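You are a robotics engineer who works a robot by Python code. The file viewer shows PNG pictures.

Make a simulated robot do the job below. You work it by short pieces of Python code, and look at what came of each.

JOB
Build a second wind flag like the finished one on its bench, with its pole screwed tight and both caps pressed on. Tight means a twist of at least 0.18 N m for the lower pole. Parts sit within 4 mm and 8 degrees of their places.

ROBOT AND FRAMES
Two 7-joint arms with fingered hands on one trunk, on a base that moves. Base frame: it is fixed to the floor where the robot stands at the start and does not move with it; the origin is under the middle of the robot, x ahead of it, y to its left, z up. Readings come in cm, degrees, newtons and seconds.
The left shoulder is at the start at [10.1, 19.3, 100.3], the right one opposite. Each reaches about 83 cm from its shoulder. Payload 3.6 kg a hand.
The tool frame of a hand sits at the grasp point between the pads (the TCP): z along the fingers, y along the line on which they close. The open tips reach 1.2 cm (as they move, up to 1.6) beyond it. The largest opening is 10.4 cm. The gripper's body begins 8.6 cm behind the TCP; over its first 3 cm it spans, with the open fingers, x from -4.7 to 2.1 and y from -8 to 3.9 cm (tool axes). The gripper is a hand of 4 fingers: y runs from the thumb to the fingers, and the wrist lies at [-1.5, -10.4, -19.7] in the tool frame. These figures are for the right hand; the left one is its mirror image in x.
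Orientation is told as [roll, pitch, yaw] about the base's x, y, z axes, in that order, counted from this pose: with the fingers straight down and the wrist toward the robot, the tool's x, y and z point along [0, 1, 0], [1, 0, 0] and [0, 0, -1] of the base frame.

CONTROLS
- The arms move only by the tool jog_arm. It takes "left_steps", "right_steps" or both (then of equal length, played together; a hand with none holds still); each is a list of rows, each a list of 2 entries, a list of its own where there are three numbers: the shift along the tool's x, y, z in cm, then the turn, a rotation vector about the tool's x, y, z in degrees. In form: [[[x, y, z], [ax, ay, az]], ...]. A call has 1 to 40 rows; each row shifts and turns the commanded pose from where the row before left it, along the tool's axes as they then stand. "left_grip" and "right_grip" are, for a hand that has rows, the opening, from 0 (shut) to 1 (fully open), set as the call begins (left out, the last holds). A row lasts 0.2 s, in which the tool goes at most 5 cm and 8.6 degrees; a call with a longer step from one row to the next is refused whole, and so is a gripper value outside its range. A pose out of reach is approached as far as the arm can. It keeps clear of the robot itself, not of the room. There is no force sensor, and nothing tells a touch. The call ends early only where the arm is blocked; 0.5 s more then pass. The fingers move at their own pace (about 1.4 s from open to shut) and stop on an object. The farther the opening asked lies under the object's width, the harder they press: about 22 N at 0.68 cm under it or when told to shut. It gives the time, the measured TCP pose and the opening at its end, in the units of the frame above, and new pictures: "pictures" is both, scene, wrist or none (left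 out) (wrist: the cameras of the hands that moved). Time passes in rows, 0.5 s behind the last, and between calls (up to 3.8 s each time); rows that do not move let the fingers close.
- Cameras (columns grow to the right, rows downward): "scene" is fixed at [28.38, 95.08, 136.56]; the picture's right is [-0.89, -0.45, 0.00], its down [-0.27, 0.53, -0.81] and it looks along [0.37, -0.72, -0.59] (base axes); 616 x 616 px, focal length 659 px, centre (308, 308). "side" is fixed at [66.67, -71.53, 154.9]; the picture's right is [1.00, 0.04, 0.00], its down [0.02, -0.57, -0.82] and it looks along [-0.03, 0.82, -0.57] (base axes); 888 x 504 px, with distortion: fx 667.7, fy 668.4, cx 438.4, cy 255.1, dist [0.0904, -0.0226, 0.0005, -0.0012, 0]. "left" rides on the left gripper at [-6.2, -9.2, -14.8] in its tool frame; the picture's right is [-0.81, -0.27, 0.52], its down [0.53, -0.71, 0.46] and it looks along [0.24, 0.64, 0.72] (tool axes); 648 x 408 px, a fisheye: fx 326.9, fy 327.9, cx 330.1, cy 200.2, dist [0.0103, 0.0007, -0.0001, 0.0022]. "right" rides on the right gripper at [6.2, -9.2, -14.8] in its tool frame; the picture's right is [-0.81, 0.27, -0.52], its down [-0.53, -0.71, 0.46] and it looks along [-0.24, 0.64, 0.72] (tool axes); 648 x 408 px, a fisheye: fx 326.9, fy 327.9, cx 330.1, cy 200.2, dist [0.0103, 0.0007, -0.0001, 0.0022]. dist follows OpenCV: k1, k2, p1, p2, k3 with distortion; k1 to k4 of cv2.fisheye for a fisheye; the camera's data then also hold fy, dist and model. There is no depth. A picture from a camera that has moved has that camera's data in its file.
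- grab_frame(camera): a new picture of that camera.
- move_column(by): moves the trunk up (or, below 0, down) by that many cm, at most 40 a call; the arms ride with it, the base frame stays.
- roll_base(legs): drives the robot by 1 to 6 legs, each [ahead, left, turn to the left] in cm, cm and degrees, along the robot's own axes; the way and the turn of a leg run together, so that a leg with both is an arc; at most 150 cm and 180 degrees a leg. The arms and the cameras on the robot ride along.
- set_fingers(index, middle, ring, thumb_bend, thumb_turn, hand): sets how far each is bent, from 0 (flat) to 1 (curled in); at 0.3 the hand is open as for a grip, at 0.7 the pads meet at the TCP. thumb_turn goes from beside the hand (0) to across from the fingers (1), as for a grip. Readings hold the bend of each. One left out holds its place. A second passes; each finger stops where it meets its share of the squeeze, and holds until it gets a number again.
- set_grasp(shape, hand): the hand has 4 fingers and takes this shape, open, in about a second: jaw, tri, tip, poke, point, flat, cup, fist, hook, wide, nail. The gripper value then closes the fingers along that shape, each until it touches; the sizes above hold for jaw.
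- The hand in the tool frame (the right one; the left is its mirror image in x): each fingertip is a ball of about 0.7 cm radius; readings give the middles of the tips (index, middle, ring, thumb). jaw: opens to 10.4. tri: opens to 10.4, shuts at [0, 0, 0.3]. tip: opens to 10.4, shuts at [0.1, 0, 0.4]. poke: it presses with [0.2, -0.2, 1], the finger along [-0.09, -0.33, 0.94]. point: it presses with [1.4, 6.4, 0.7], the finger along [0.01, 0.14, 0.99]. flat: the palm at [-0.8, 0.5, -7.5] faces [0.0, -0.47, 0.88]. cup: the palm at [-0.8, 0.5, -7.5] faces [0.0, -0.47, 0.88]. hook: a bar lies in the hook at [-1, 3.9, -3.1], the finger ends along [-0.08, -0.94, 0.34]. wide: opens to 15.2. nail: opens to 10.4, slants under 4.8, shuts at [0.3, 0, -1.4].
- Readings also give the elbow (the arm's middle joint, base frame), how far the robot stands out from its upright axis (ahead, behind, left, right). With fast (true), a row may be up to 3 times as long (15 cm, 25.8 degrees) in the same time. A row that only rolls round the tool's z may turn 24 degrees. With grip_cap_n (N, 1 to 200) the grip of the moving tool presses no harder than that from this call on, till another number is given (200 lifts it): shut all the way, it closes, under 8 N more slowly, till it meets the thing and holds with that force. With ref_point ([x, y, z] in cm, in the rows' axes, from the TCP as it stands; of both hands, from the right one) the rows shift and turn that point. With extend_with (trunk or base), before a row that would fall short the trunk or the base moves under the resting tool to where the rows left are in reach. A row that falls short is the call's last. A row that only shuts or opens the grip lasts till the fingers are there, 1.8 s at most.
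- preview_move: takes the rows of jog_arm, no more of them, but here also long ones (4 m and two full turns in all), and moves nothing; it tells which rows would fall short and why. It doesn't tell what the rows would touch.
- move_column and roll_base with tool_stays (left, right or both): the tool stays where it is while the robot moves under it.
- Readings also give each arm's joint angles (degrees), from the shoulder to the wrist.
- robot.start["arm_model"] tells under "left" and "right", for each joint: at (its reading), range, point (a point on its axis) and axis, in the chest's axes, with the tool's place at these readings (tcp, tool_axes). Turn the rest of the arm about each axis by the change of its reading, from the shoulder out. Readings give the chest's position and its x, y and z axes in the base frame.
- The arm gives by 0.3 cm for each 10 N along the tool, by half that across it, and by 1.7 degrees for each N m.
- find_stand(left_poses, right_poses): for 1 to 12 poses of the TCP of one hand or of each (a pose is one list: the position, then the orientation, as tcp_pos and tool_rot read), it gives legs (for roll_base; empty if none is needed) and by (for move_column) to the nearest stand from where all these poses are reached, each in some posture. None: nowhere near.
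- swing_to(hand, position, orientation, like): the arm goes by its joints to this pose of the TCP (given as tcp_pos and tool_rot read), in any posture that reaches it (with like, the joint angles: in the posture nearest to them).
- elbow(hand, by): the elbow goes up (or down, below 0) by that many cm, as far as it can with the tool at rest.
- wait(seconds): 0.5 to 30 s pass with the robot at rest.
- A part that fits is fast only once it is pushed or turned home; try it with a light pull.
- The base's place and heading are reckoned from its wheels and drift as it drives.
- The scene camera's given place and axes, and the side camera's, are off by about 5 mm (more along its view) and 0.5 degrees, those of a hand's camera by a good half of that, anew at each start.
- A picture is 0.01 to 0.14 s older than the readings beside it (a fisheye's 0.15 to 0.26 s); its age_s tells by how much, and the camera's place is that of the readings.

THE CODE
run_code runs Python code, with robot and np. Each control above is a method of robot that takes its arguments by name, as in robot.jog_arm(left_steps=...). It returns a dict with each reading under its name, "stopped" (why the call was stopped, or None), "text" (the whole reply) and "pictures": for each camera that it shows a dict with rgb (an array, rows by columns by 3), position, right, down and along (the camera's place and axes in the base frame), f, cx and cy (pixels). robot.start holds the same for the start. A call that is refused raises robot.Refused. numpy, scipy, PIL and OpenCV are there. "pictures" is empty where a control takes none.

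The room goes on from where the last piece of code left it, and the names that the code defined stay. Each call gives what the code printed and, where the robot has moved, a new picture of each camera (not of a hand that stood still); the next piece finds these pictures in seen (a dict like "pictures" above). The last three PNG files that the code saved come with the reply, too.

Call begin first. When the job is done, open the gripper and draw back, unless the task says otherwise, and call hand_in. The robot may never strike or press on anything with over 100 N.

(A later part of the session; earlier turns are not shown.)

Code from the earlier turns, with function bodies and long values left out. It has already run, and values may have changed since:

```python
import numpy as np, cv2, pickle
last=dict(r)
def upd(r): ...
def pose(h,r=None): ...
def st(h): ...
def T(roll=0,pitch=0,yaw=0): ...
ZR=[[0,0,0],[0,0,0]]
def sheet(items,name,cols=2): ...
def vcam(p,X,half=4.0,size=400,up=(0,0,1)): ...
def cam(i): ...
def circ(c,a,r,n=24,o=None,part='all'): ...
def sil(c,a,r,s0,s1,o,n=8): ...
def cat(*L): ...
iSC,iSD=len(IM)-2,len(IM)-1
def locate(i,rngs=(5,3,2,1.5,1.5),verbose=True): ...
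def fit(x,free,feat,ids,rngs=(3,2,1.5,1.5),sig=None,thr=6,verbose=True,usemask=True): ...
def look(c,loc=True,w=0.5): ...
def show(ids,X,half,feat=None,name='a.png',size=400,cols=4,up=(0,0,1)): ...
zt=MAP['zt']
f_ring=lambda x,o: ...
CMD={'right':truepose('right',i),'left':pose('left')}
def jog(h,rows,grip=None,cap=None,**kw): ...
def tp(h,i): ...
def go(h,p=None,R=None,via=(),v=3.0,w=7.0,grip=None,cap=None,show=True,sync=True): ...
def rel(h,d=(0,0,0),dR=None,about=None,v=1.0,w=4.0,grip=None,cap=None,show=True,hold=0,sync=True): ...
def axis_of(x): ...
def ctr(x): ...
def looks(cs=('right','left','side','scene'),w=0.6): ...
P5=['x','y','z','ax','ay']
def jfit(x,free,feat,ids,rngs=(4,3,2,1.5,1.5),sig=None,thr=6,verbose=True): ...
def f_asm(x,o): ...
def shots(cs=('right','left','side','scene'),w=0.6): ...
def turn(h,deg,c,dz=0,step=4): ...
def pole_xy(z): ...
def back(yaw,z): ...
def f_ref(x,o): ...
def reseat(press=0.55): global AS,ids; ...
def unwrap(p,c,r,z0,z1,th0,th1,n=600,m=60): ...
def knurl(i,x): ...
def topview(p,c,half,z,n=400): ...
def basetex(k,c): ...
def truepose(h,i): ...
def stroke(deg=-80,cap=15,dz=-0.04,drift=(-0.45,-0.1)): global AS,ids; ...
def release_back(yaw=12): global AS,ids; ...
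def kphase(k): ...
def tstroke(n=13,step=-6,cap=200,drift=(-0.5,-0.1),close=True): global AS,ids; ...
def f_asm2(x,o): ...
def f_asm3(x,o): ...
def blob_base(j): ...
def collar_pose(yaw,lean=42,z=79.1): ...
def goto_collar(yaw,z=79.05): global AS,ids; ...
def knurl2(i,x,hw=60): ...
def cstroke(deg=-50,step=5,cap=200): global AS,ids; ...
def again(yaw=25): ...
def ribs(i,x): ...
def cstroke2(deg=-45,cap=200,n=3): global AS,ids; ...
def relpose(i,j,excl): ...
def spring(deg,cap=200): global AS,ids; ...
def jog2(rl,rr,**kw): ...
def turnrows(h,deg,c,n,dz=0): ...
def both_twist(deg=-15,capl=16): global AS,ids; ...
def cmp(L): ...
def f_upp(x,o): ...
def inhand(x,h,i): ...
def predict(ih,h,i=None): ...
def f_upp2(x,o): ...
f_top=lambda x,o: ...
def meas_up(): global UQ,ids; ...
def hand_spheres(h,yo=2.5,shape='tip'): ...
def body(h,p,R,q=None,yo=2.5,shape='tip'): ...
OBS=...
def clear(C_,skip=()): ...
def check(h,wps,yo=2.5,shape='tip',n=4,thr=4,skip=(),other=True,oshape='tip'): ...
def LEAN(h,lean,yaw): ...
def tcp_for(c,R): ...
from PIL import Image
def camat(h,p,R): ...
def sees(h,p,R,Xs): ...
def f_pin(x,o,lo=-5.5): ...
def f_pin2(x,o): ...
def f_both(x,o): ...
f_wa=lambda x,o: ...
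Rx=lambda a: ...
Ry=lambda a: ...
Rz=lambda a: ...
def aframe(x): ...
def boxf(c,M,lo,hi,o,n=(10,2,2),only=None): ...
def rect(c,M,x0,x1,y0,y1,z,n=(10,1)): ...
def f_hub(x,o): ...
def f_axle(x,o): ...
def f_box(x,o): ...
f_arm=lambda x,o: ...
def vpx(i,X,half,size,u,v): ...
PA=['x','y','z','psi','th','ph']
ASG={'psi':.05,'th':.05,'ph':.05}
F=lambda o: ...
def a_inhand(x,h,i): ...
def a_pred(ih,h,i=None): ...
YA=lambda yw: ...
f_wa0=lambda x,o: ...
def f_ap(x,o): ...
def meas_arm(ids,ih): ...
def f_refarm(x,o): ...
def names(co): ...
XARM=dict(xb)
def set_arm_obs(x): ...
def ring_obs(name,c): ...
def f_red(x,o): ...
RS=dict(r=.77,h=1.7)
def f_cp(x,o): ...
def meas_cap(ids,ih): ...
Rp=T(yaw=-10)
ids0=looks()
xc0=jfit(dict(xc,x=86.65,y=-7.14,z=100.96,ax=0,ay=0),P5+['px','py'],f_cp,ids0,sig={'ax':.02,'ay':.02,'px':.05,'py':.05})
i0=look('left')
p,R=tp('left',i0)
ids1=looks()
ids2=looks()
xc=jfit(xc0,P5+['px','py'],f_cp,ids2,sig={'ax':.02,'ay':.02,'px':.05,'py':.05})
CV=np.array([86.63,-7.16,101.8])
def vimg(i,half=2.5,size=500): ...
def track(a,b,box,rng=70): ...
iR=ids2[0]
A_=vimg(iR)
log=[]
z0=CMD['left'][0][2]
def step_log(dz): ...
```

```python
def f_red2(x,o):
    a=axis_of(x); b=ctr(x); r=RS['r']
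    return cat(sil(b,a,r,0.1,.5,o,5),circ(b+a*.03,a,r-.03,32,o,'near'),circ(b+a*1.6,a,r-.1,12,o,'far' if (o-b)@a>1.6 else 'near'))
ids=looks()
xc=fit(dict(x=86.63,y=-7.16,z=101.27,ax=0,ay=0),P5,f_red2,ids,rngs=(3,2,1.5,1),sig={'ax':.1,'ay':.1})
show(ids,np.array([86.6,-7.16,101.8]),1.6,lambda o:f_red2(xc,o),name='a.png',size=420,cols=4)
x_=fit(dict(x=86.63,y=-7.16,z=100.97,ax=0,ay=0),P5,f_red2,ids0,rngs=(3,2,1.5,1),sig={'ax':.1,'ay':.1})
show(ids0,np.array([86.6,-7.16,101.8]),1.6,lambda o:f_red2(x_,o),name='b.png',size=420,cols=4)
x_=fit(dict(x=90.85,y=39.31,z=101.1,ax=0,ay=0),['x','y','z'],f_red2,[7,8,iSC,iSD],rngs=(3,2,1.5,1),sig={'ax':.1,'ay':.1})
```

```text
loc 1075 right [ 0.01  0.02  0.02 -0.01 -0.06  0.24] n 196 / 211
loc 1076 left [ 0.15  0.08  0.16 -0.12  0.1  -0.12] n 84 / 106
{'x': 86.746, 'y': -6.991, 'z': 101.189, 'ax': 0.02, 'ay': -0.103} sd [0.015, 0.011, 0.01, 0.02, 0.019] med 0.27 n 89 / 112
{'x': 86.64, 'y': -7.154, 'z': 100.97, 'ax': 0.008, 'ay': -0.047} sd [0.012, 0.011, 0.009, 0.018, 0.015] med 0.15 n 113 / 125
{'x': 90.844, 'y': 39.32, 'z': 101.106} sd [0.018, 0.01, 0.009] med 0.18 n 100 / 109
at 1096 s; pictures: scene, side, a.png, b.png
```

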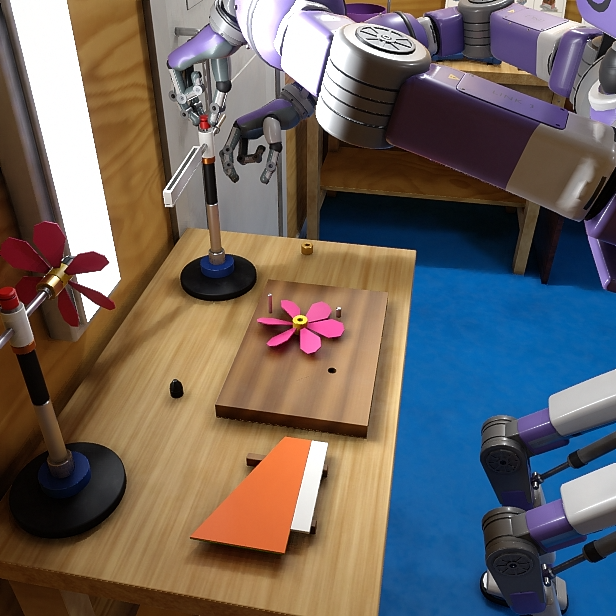

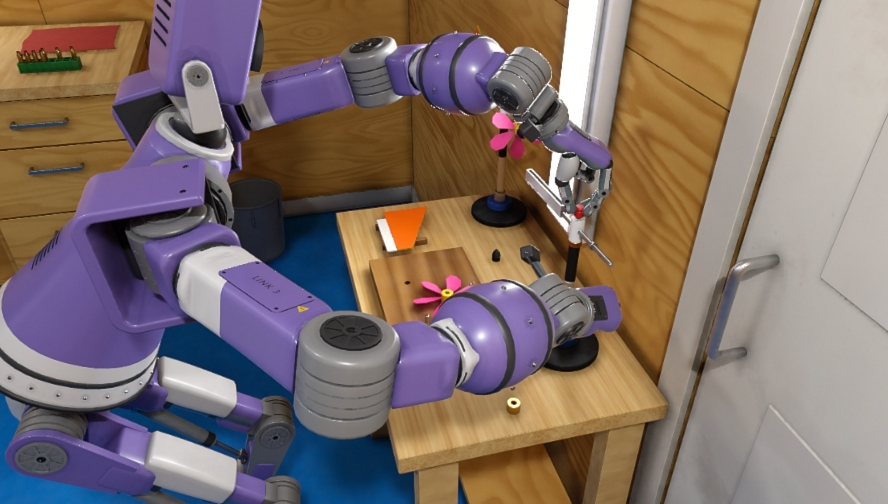

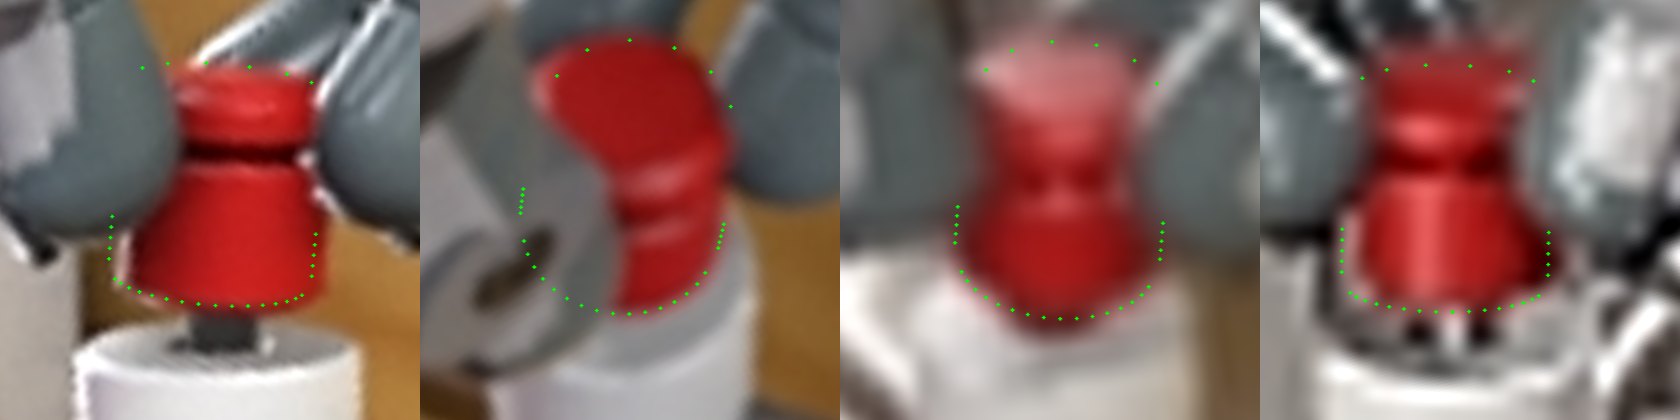

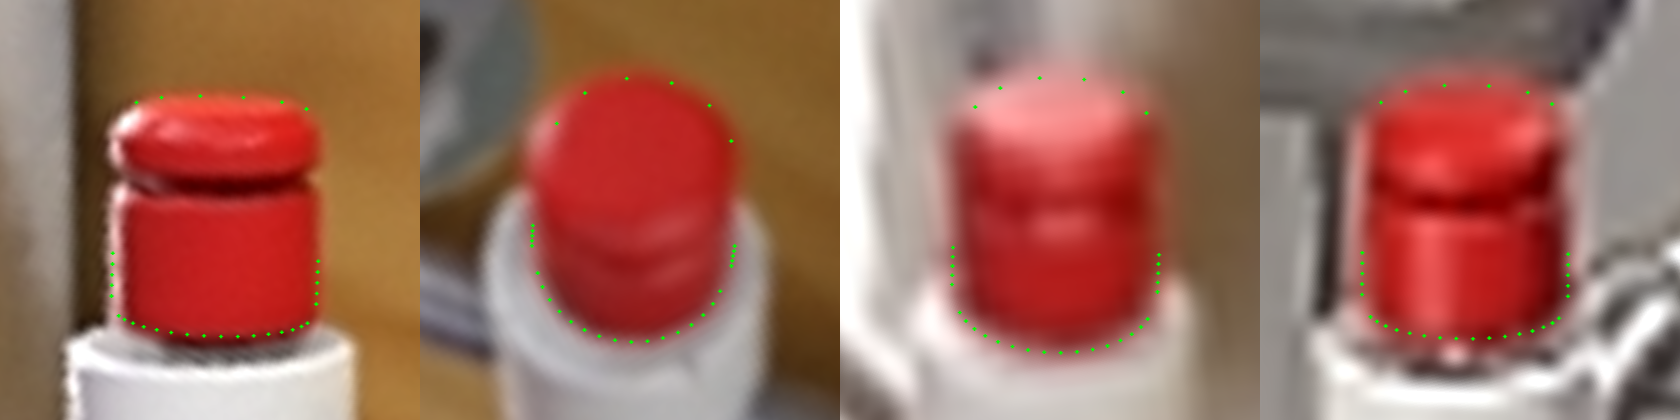

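```python
jog('left',[ZR],grip=0.0,cap=14); jog('left',[ZR]*3)
i=shots(('right',))[0]; locate(i,verbose=False); A_=vimg(i); z0=CMD['left'][0][2]; log=[]; print(last['left_gripper_width'],last['left_fingertips'])
Image.fromarray(A_).save('a.png')
def step_log(dz):
    rel('left',(0,0,dz),v=0.2,show=False,sync=False); i=shots(('right',),w=0.5)[0]; locate(i,verbose=False); B_=vimg(i)
    cap_=track(A_,B_,(235,165,315,250)); th=track(A_,B_,(40,160,170,300)); ix=track(A_,B_,(350,120,480,290))
    log.append((i,CMD['left'][0][2]-z0,cap_,th)); print('cmd %.2f cap %.3f thumb-cap %.3f index-cap %.3f lag %.2f'%(CMD['left'][0][2]-z0,cap_[1],th[1]-cap_[1],ix[1]-cap_[1],th[1]-(CMD['left'][0][2]-z0)))
for dz in (-0.15,-0.1,-0.1,-0.1,-0.2,-0.25,-0.25): step_log(dz)
upd(robot.wait(seconds=1))
sheet([vimg(log[k][0],2.5,400) for k in (0,2,4,6)],'b.png',4)
```

```text
0.92 [[-0.77, 1.01, 0.36], [0.97, 1.12, 0.35], [2.43, -0.45, -6.6], [-0.02, -1.11, 0.19]]
cmd -0.15 cap -0.120 thumb-cap -0.043 index-cap -0.005 lag -0.01
cmd -0.25 cap -0.167 thumb-cap -0.044 index-cap 0.008 lag 0.04
cmd -0.35 cap -0.222 thumb-cap -0.038 index-cap 0.008 lag 0.09
cmd -0.45 cap -0.271 thumb-cap -0.051 index-cap 0.003 lag 0.13
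cmd -0.65 cap -0.274 thumb-cap -0.101 index-cap -0.033 lag 0.28
cmd -0.90 cap -0.294 thumb-cap -0.175 index-cap -0.094 lag 0.43
cmd -1.15 cap -0.288 thumb-cap -0.242 index-cap -0.160 lag 0.62
at 1107 s; pictures: scene, left, side, a.png, b.png
```

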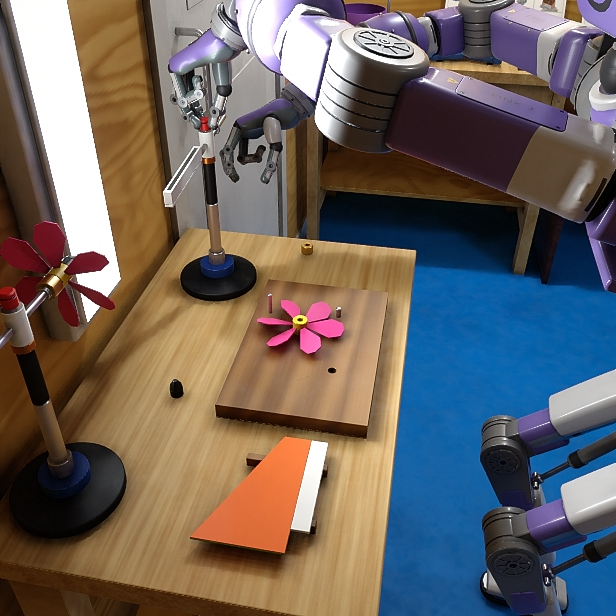

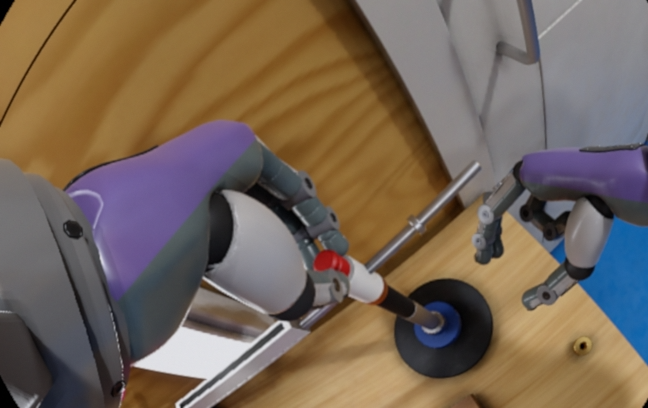

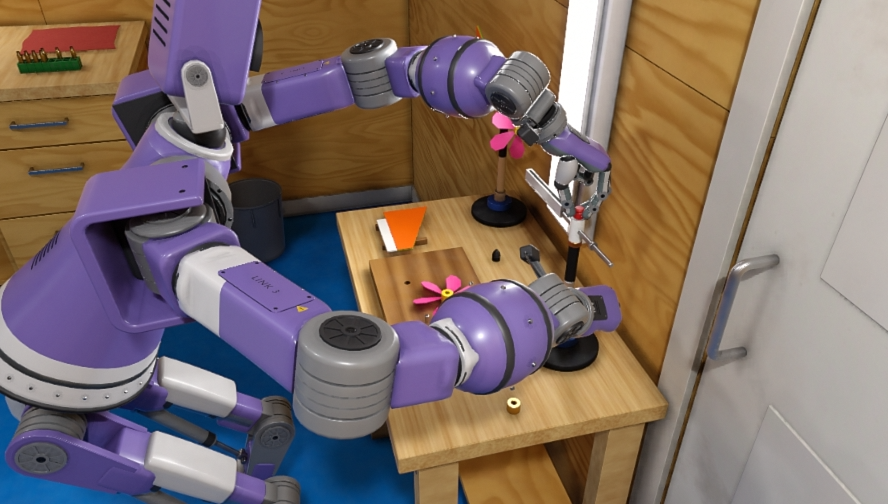

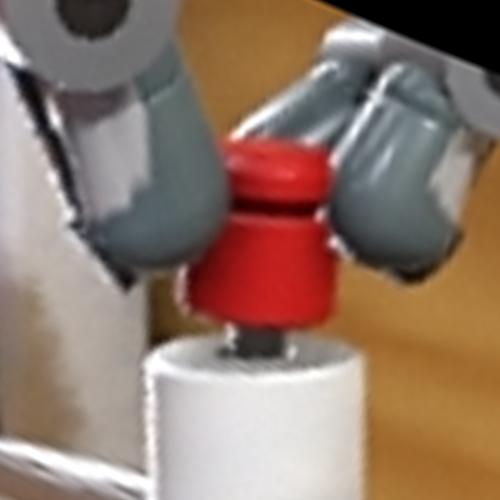

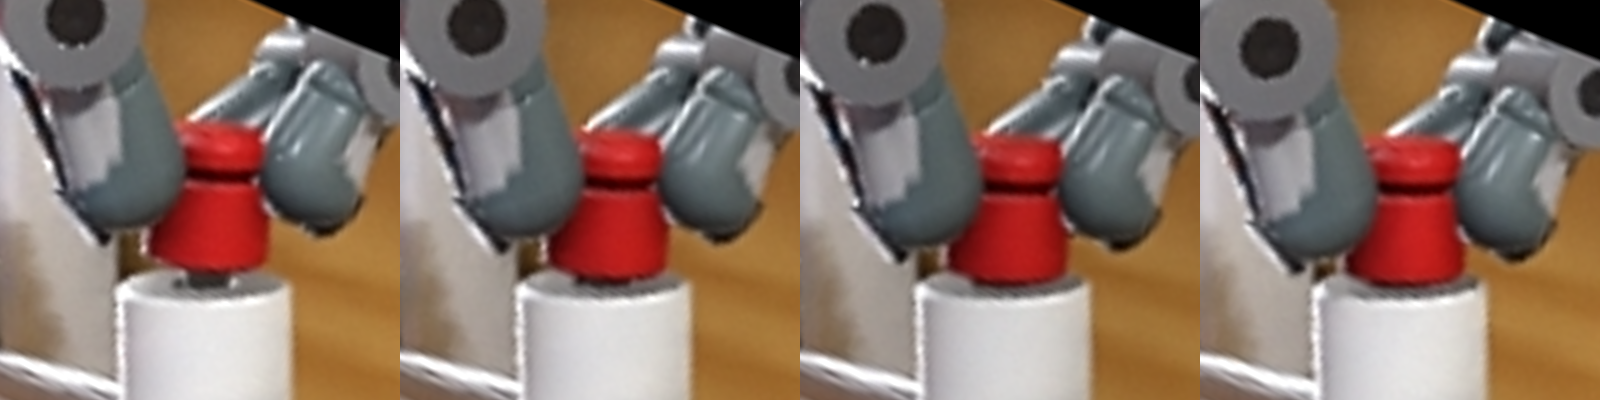

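```python
for dz in (0.3,0.3,0.15,0.1,0.05,0.05,0.05,0.05,0.05,0.05,0.05,0.05):
    step_log(dz)
    if log[-1][2][1]>-0.17: break
sheet([vimg(log[k][0],2.5,400) for k in (-7,-4,-2,-1)],'b.png',4)
```

```text
cmd -0.85 cap -0.284 thumb-cap -0.241 index-cap -0.178 lag 0.33
cmd -0.55 cap -0.278 thumb-cap -0.159 index-cap -0.148 lag 0.11
cmd -0.40 cap -0.255 thumb-cap -0.133 index-cap -0.139 lag 0.01
cmd -0.30 cap -0.250 thumb-cap -0.085 index-cap -0.040 lag -0.03
cmd -0.25 cap -0.257 thumb-cap -0.081 index-cap -0.038 lag -0.09
cmd -0.20 cap -0.195 thumb-cap -0.068 index-cap -0.026 lag -0.06
cmd -0.15 cap -0.186 thumb-cap -0.058 index-cap -0.009 lag -0.09
cmd -0.10 cap -0.128 thumb-cap -0.034 index-cap 0.010 lag -0.06
at 1115 s; pictures: scene, left, side, b.png
```

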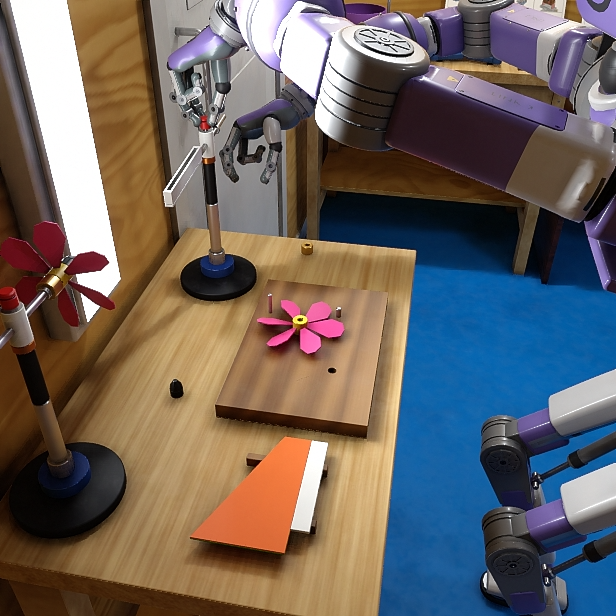

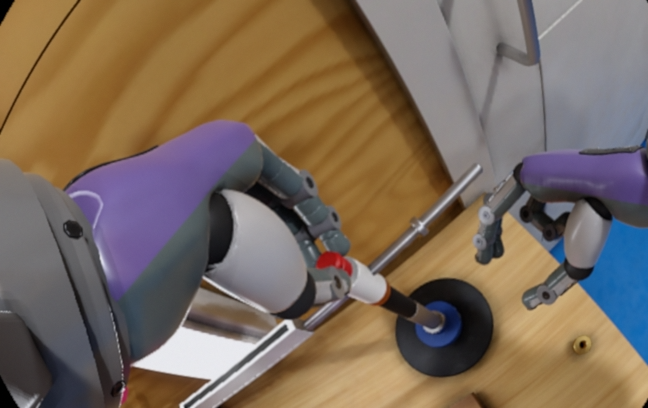

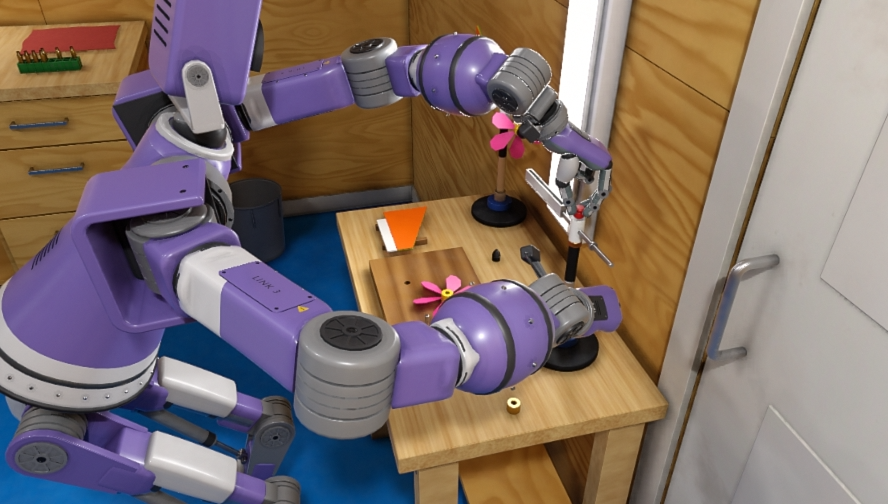

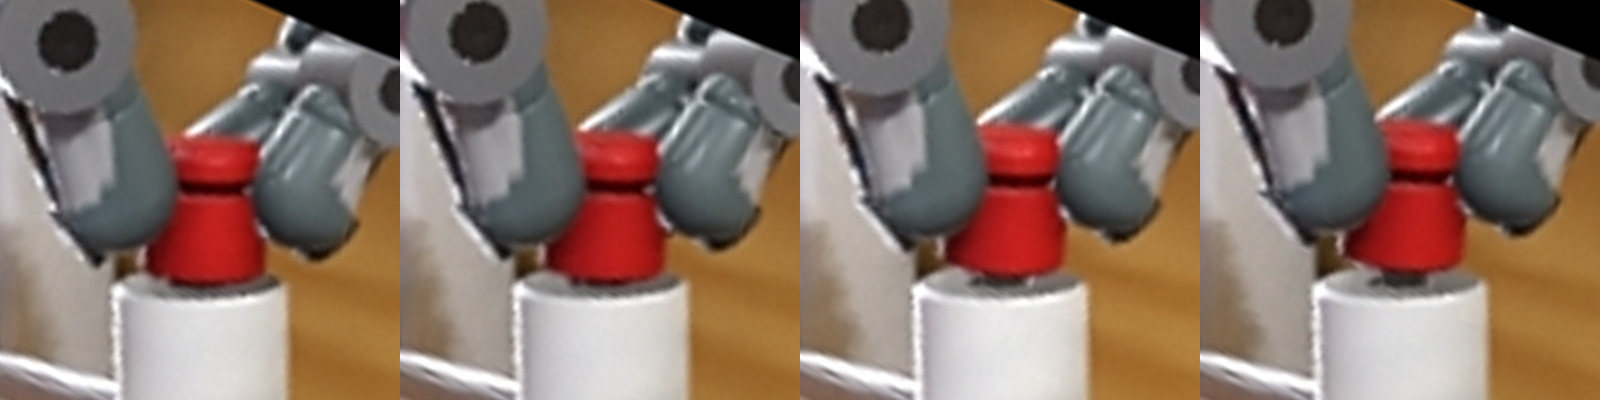

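```python
jog('left',[ZR],grip=0.22,cap=5); jog('left',[ZR]*2)
i=shots(('right',))[0]; locate(i,verbose=False); B_=vimg(i); print(track(A_,B_,(235,165,315,250)))
upd(robot.wait(seconds=3))
j=shots(('right',))[0]; locate(j,verbose=False); C_=vimg(j); print(track(A_,C_,(235,165,315,250)))
sheet([vimg(log[6][0]),B_,C_],'a.png',3)
```

```text
[-0.25 -0.28]
[-0.24 -0.28]
at 1121 s; pictures: scene, left, side, a.png
```

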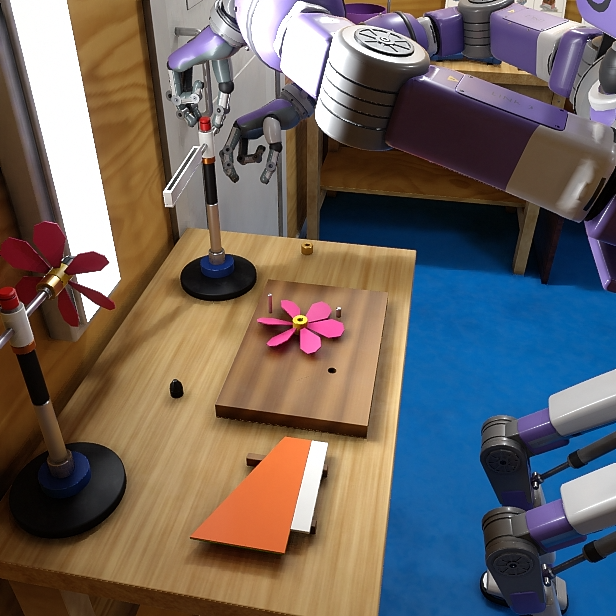

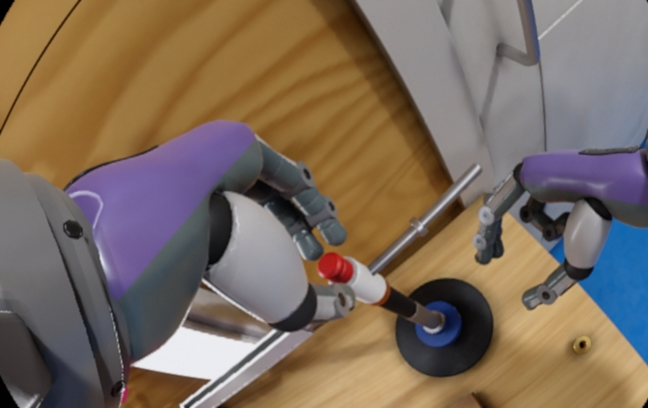

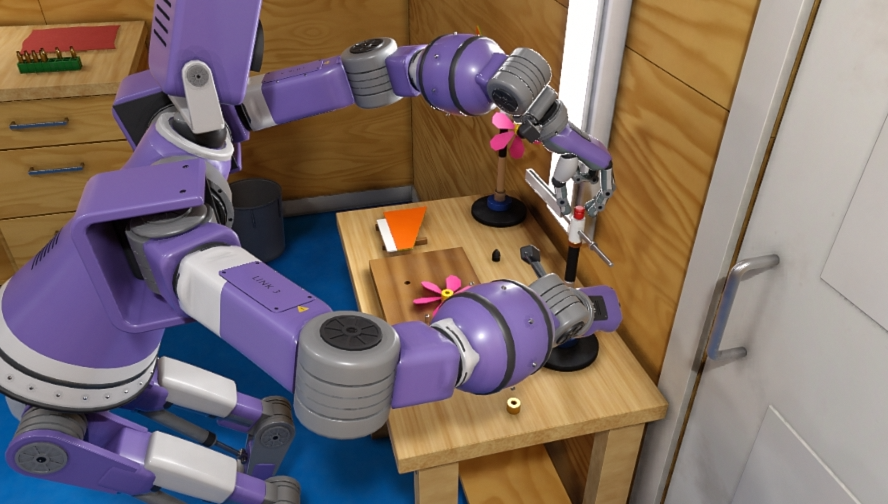

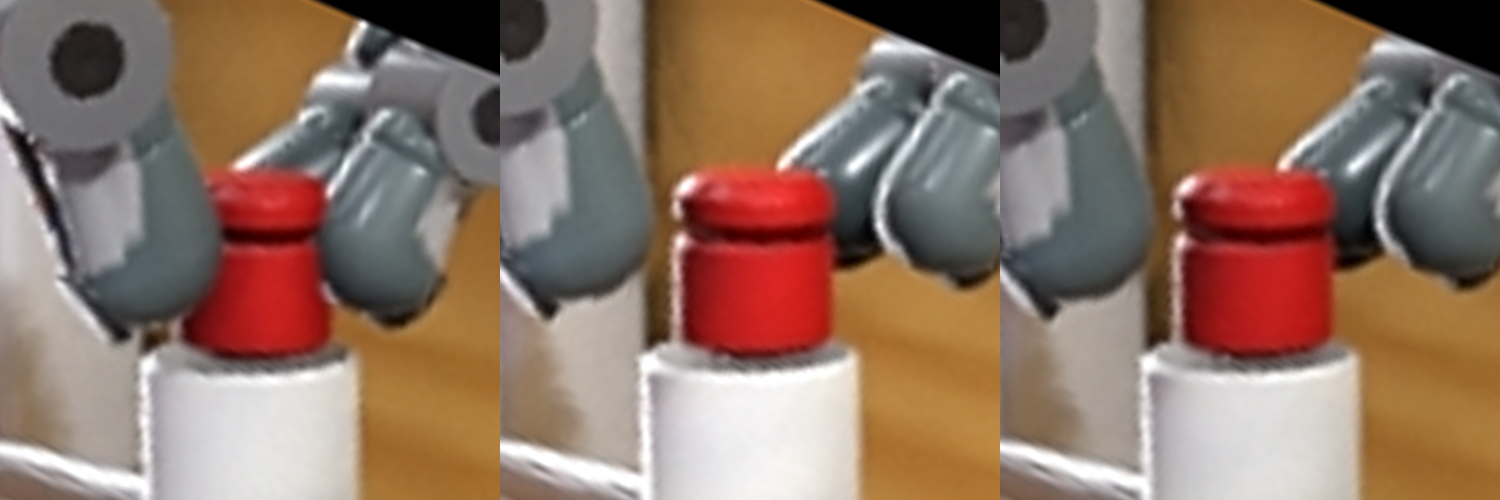

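```python
ids=looks()
sheet([vcam(cam(i),CV,1.5,400)['rgb'] for i in (1034,1046,ids[0],7,1035,1047,ids[1],8,1037,1049,ids[3],ids[2])][:3]+[vcam(cam(7),np.array([90.85,39.31,101.8]),1.5,400)['rgb']]+[vcam(cam(i),CV,1.5,400)['rgb'] for i in (1035,1047,ids[1])]+[vcam(cam(iSC),np.array([90.85,39.31,101.8]),1.5,400)['rgb']]+[vcam(cam(i),CV,1.5,400)['rgb'] for i in (1037,1049,ids[3],ids[2])],'a.png',4)
```

```text
loc 1097 right [ 0.26  0.07 -0.04 -0.08 -0.02  0.17] n 190 / 209
loc 1098 left [ 0.11  0.07  0.13 -0.07  0.06  0.  ] n 89 / 106
at 1121 s; pictures: scene, side, a.png
```

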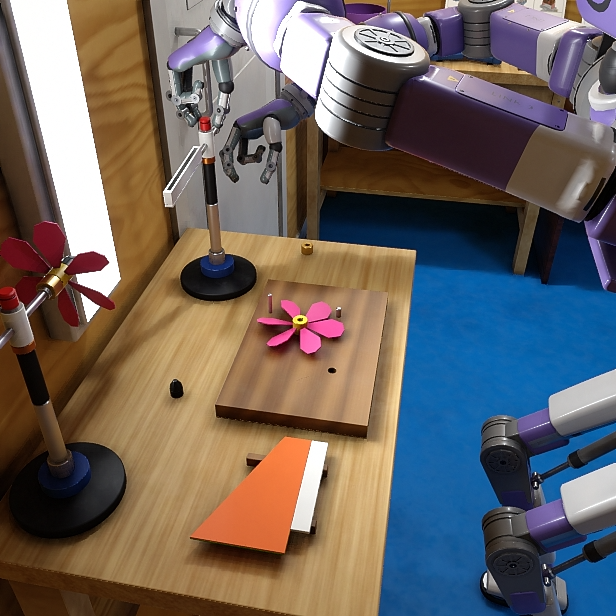

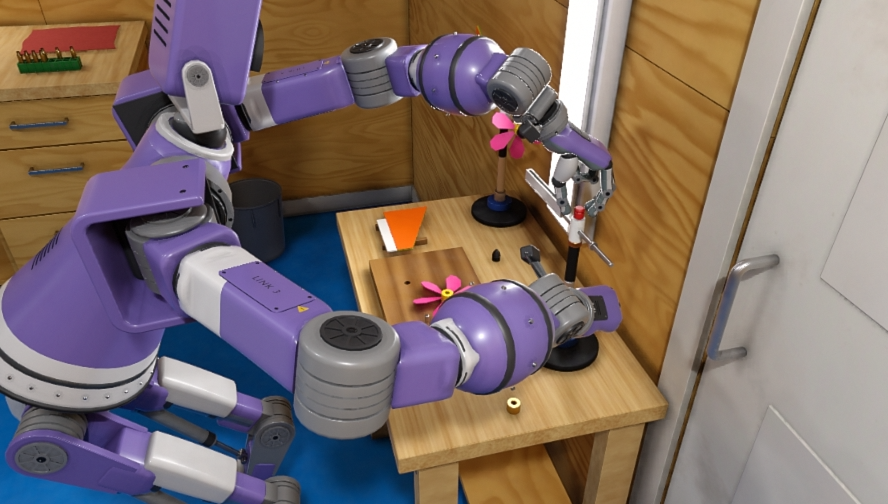

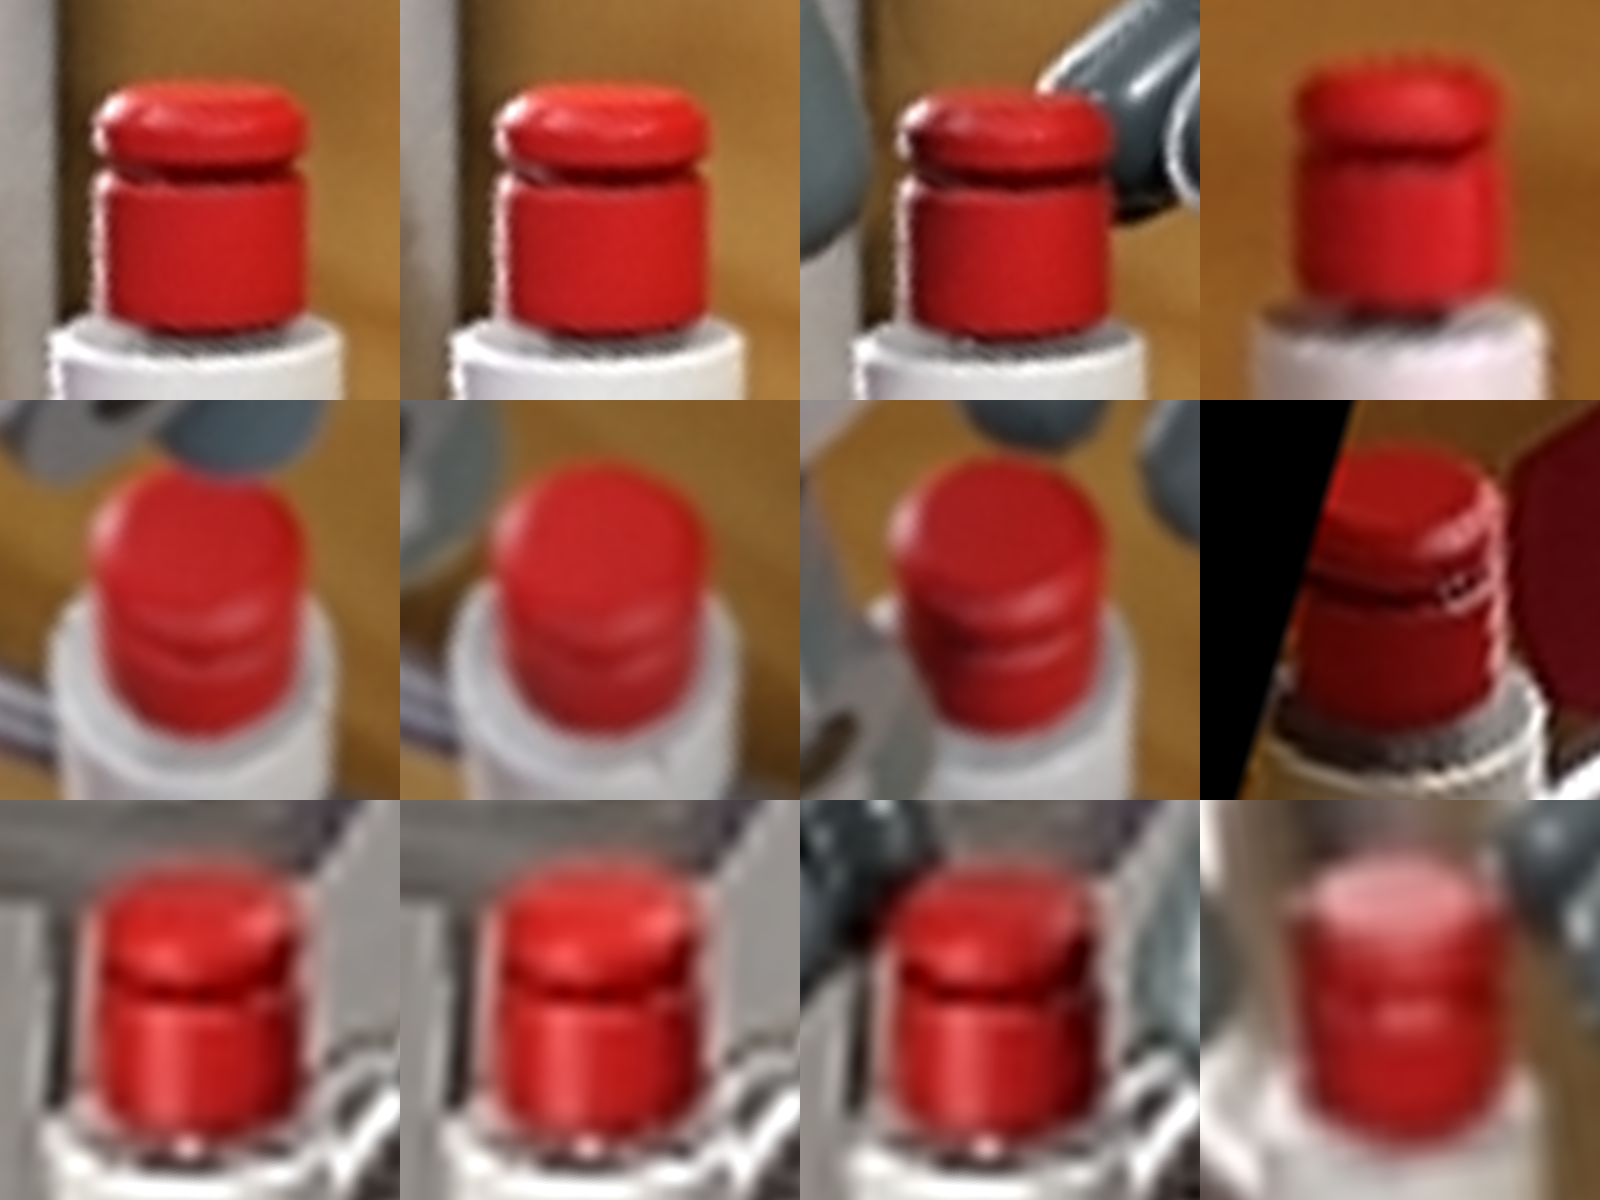

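```python
PG=CMD['left'][0].copy()
rel('left',(0,0,4.5),v=0.8,show=False,sync=False)
upd(robot.set_grasp(shape='poke',hand='left'))
go('left',(86.78,-7.1,104.0),Rp,v=0.6,sync=False,show=False)
i0=look('left'); p,R=tp('left',i0); print((p+np.array(last['left_fingertips'])@R.T)[0], pose('left')[0]-CMD['left'][0])
out=[]
for dz in (0.7,0.5,0.35):
    rel('left',(0,0,-dz),v=0.15,show=False,sync=False)
    ids=looks(('right','left')); p,R=tp('left',ids[1]); print('read z lag',(pose('left')[0]-CMD['left'][0])[2]); out.append(ids[0])
upd(robot.wait(seconds=1.5))
rel('left',(0,0,1.7),v=0.25,show=False,sync=False)
rel('left',(0,0,3.0),v=1,show=False,sync=False)
out.append(look('right'))
sheet([vimg(i,2.5,400) for i in out],'a.png',4)
```

```text
loc 1101 left [ 0.11  0.08  0.16 -0.07  0.03 -0.03] n 93 / 106
left true [ 86.78  -6.77 103.57] [ 0.53 -0.07 -9.91] true-cmd [-0.    0.33 -0.43] [ 0.51 -0.16  0.09]
[ 86.72  -7.06 103.31] [ 0.11  0.6  -0.41]
loc 1102 right [ 0.12  0.06 -0.09 -0.09 -0.13  0.26] n 193 / 213
loc 1103 left [ 0.14  0.04  0.14 -0.01  0.09 -0.16] n 90 / 106
left true [ 86.79  -6.92 103.46] [ 0.26 -0.48 -9.86] true-cmd [0.01 0.19 0.16] [ 0.18 -0.52  0.14]
read z lag 0.42992651081979716
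loc 1104 right [ 0.12  0.06 -0.1  -0.09 -0.12  0.26] n 196 / 209
loc 1105 left [ 0.15  0.08  0.15 -0.06  0.15 -0.04] n 83 / 106
left true [ 86.82  -6.92 103.5 ] [ 0.08 -0.77 -9.89] true-cmd [0.04 0.18 0.7 ] [-0.06 -0.77  0.11]
read z lag 0.6999215208198137
loc 1106 right [ 0.1  -0.07  0.01 -0.    0.06  0.22] n 194 / 213
loc 1107 left [ 0.15  0.06  0.21 -0.    0.03 -0.17] n 90 / 106
left true [ 86.89  -6.87 103.46] [-0.09 -1.13 -9.73] true-cmd [0.11 0.23 1.01] [-0.28 -1.09  0.26]
read z lag 1.2199180278198014
loc 1108 right [ 0.1  -0.03 -0.08 -0.09 -0.09  0.27] n 197 / 212
at 1138 s; pictures: scene, left, side, a.png
```

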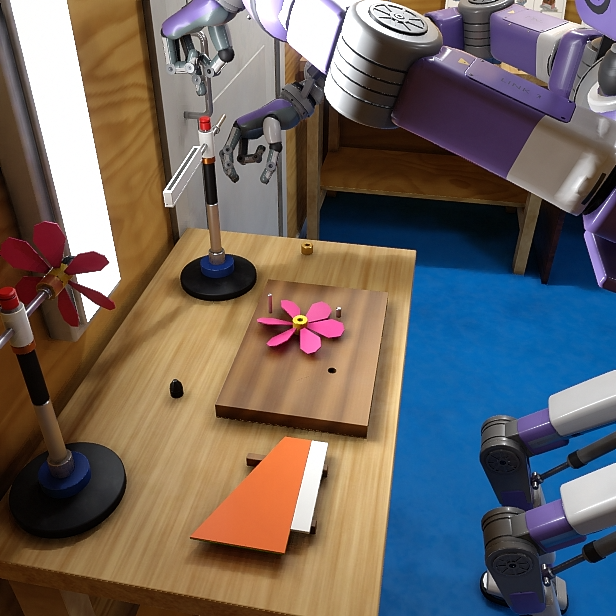

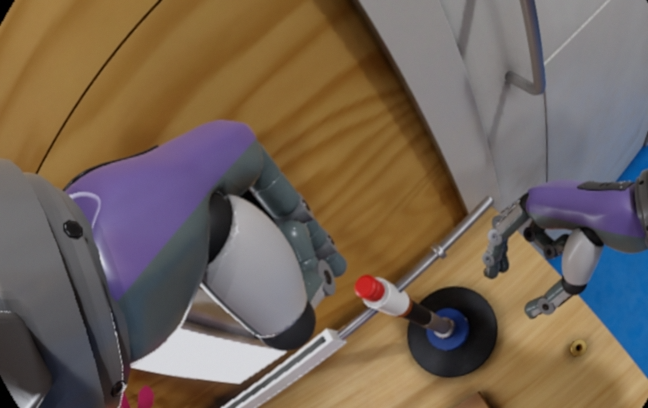

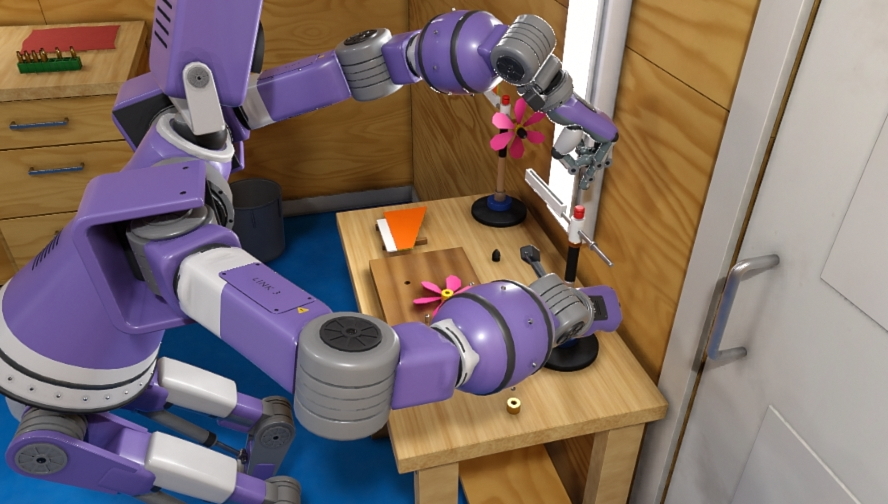

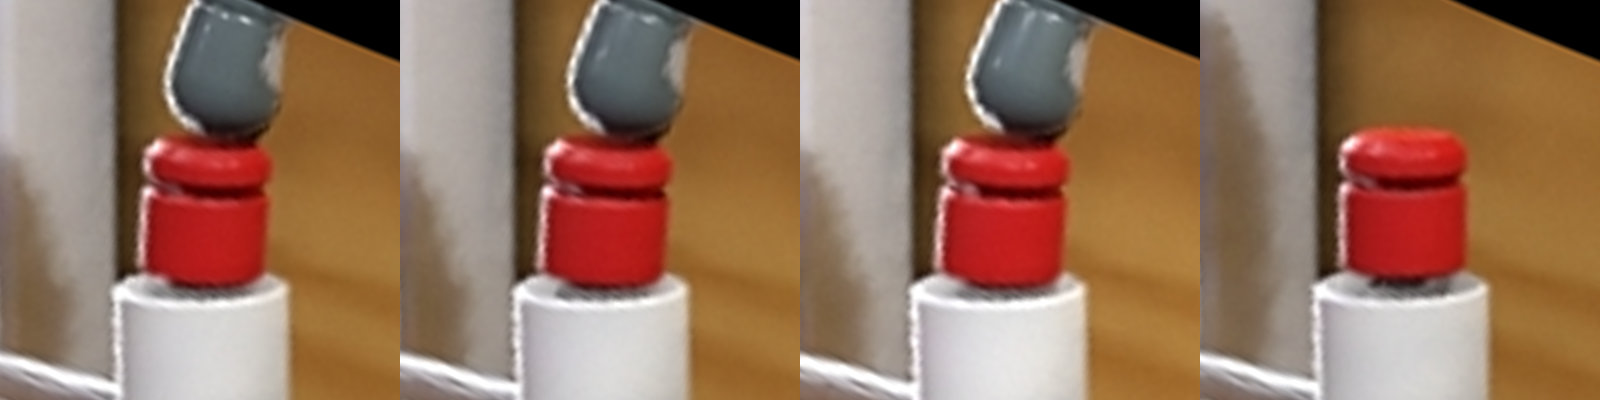

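```python
upd(robot.set_grasp(shape='tri',hand='left')); jog('left',[ZR],grip=0.28,cap=6)
ids=looks()
x_=fit(dict(x=86.63,y=-7.16,z=101.08,ax=0,ay=0),P5,f_red2,ids,rngs=(3,2,1.5,1),sig={'ax':.05,'ay':.05})
go('left',(86.55,-7.33,102.75),Rp,via=[((86.55,-7.33,105),Rp)],v=0.7,sync=False,show=False)
ia=look('right')
jog('left',[ZR],grip=0.0,cap=7); jog('left',[ZR]*6); print(last['left_gripper_width'],last['left_fingertips'])
i=shots(('right',))[0]; locate(i,verbose=False); A_=vimg(i); z0=CMD['left'][0][2]; log=[]
for dz in (0.06,0.06,0.06,0.06,0.06):
    step_log(dz)
    if log[-1][2][1]>0.2: break
sheet([vimg(k,2.5,400) for k in (ia,i,log[1][0],log[-1][0])],'a.png',4)
```

```text
loc 1109 right [ 0.1  -0.03 -0.09 -0.1  -0.09  0.26] n 195 / 212
loc 1110 left [ 0.19  0.08  0.24 -0.06  0.09 -0.19] n 85 / 106
{'x': 86.74, 'y': -6.99, 'z': 100.947, 'ax': 0.0, 'ay': -0.039} sd [0.013, 0.011, 0.01, 0.019, 0.016] med 0.2 n 98 / 117
loc 1113 right [ 0.11 -0.04 -0.09 -0.1  -0.09  0.27] n 193 / 211
0.85 [[-0.77, 1.04, 0.39], [0.87, 1.02, 0.39], [2.45, -0.52, -6.52], [-0.18, -1.29, 0.28]]
cmd 0.06 cap 0.001 thumb-cap 0.001 index-cap 0.012 lag -0.06
cmd 0.12 cap -0.001 thumb-cap 0.072 index-cap 0.051 lag -0.05
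cmd 0.18 cap 0.007 thumb-cap 0.070 index-cap 0.050 lag -0.10
cmd 0.24 cap -0.001 thumb-cap 0.078 index-cap 0.065 lag -0.16
cmd 0.30 cap 0.003 thumb-cap 0.134 index-cap 0.114 lag -0.16
at 1152 s; pictures: scene, left, side, a.png
```

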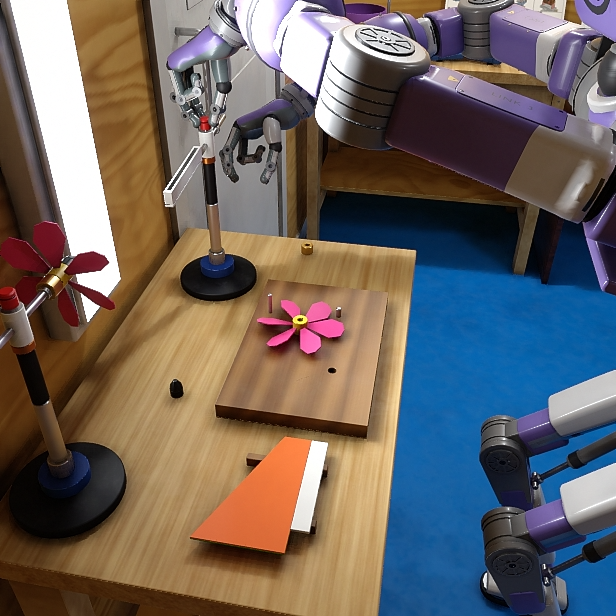

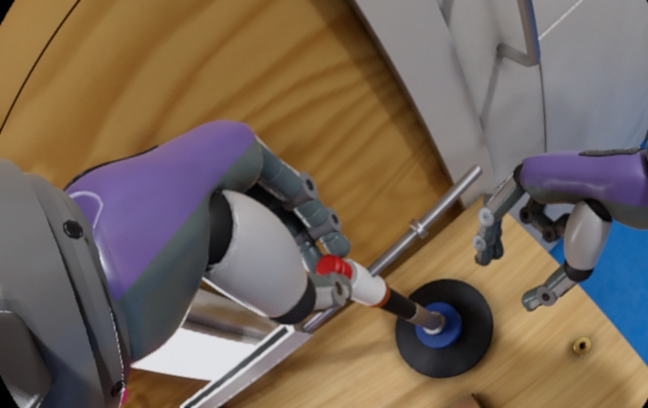

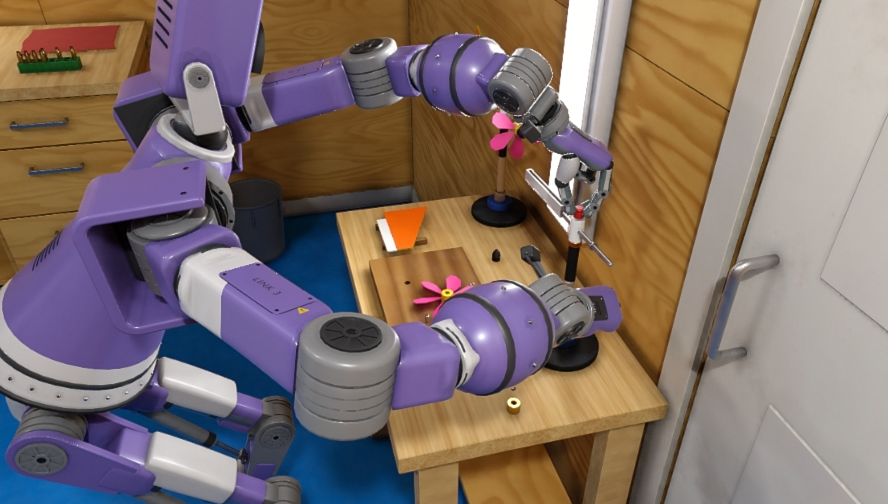

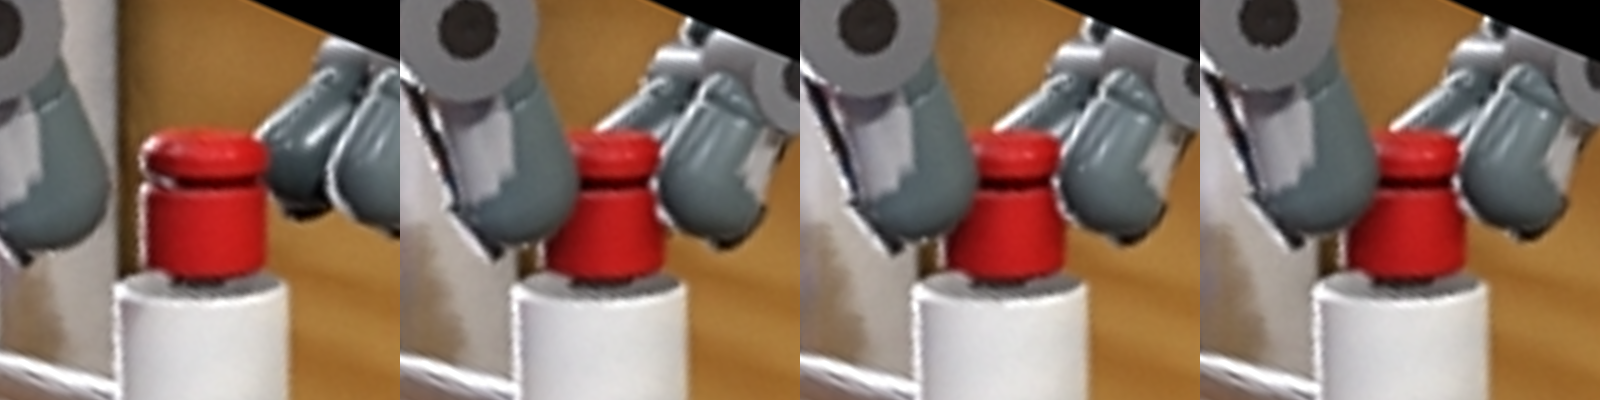

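```python
rel('left',(0,0,-0.3),v=0.15,show=False,sync=False)
jog('left',[ZR],grip=0.3,cap=10); jog('left',[ZR]*2)
rel('left',(0,0,4.5),v=0.8,show=False,sync=False)
ids=looks(); iRedOK=ids[0]
XARM=jfit(XARM,PA,f_arm,ids,rngs=(5,4,3,2,1.5),sig=ASG); set_arm_obs(XARM); print(np.degrees(XARM['psi']))
OBS['pole']=('cap',[86.63,-7.15,78],[86.63,-7.15,101.8],1.0)
check('right',[((78,-19,86),T(roll=20)),((73.4,-19,79),T()),((73.4,-19,75.4),T())],yo=2.6,shape='tri',thr=4.5,oshape='tri')
go('right',(73.4,-19.15,77.8),T(),via=[((78,-19,86),T(roll=20))],v=2)
ids=looks(('right','side','scene')); p,R=tp('right',ids[0]); W=p+np.array(last['right_fingertips'])@R.T; print(W)
BR=fit(dict(x=73.37,y=-19.02,r=1.08,z0=zt,z1=zt+1.5,ri=.42),['x','y','z1','r','ri'],f_ring,ids+[iSD],rngs=(3,2,1.5,1))
show(ids,np.array([73.37,-19.02,75.5]),3,[W,lambda o:f_ring(BR,o)],name='a.png',size=500,cols=3)
```

```text
loc 1120 right [ 0.1  -0.04 -0.08 -0.1  -0.09  0.26] n 198 / 210
loc 1121 left [ 0.13  0.1   0.15 -0.05  0.15  0.11] n 84 / 105
{'x': 86.651, 'y': -7.125, 'z': 98.792, 'psi': -1.524, 'th': -0.024, 'ph': -0.003} sd 0.016 med 0.22 n 1403 / 1700
-87.3140792417686
[ 78. -19.  86.] q [ 135.   69. -114.  108.   74.  -37.   55.] err 0.02 {'axle': (3.1, 3)}
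[ 73.4 -19.   79. ] q [ 128.   65. -117.  120.   41.  -54.   76.] err 0.01 {'brass': (2.8, 0), 'table': (3.8, 0)}
[ 73.4 -19.   75.4] q [ 122.   63. -118.  117.   35.  -51.   80.] err 0.00 {'table': (0.2, 0), 'brass': (0.8, 0)}
right p [ 73.47 -18.98  77.79] rpy [-0.3 -0.3 -0. ] w 3.47 q [ 131.3   62.7 -123.6  119.6   38.6  -51.7   80.3] elb [ 46.74 -40.99 109.92]
loc 1124 right [ 0.05  0.07 -0.1  -0.16 -0.02  0.03] n 109 / 118
right true [ 73.31 -19.13  77.84] [-0.17 -0.12 -0.14] true-cmd [-0.09  0.01  0.04] [-0.17 -0.12 -0.14]
[[ 75.91 -18.28  77.43]
 [ 75.83 -20.04  77.45]
 [ 72.54 -21.65  83.44]
 [ 70.64 -19.08  77.41]]
{'x': 73.357, 'y': -19.021, 'z1': 75.628, 'r': 1.079, 'ri': 0.422} sd [0.009, 0.009, 0.015, 0.007, 0.011] med 0.14 n 145 / 158
at 1161 s; pictures: scene, right, left, side, a.png
```

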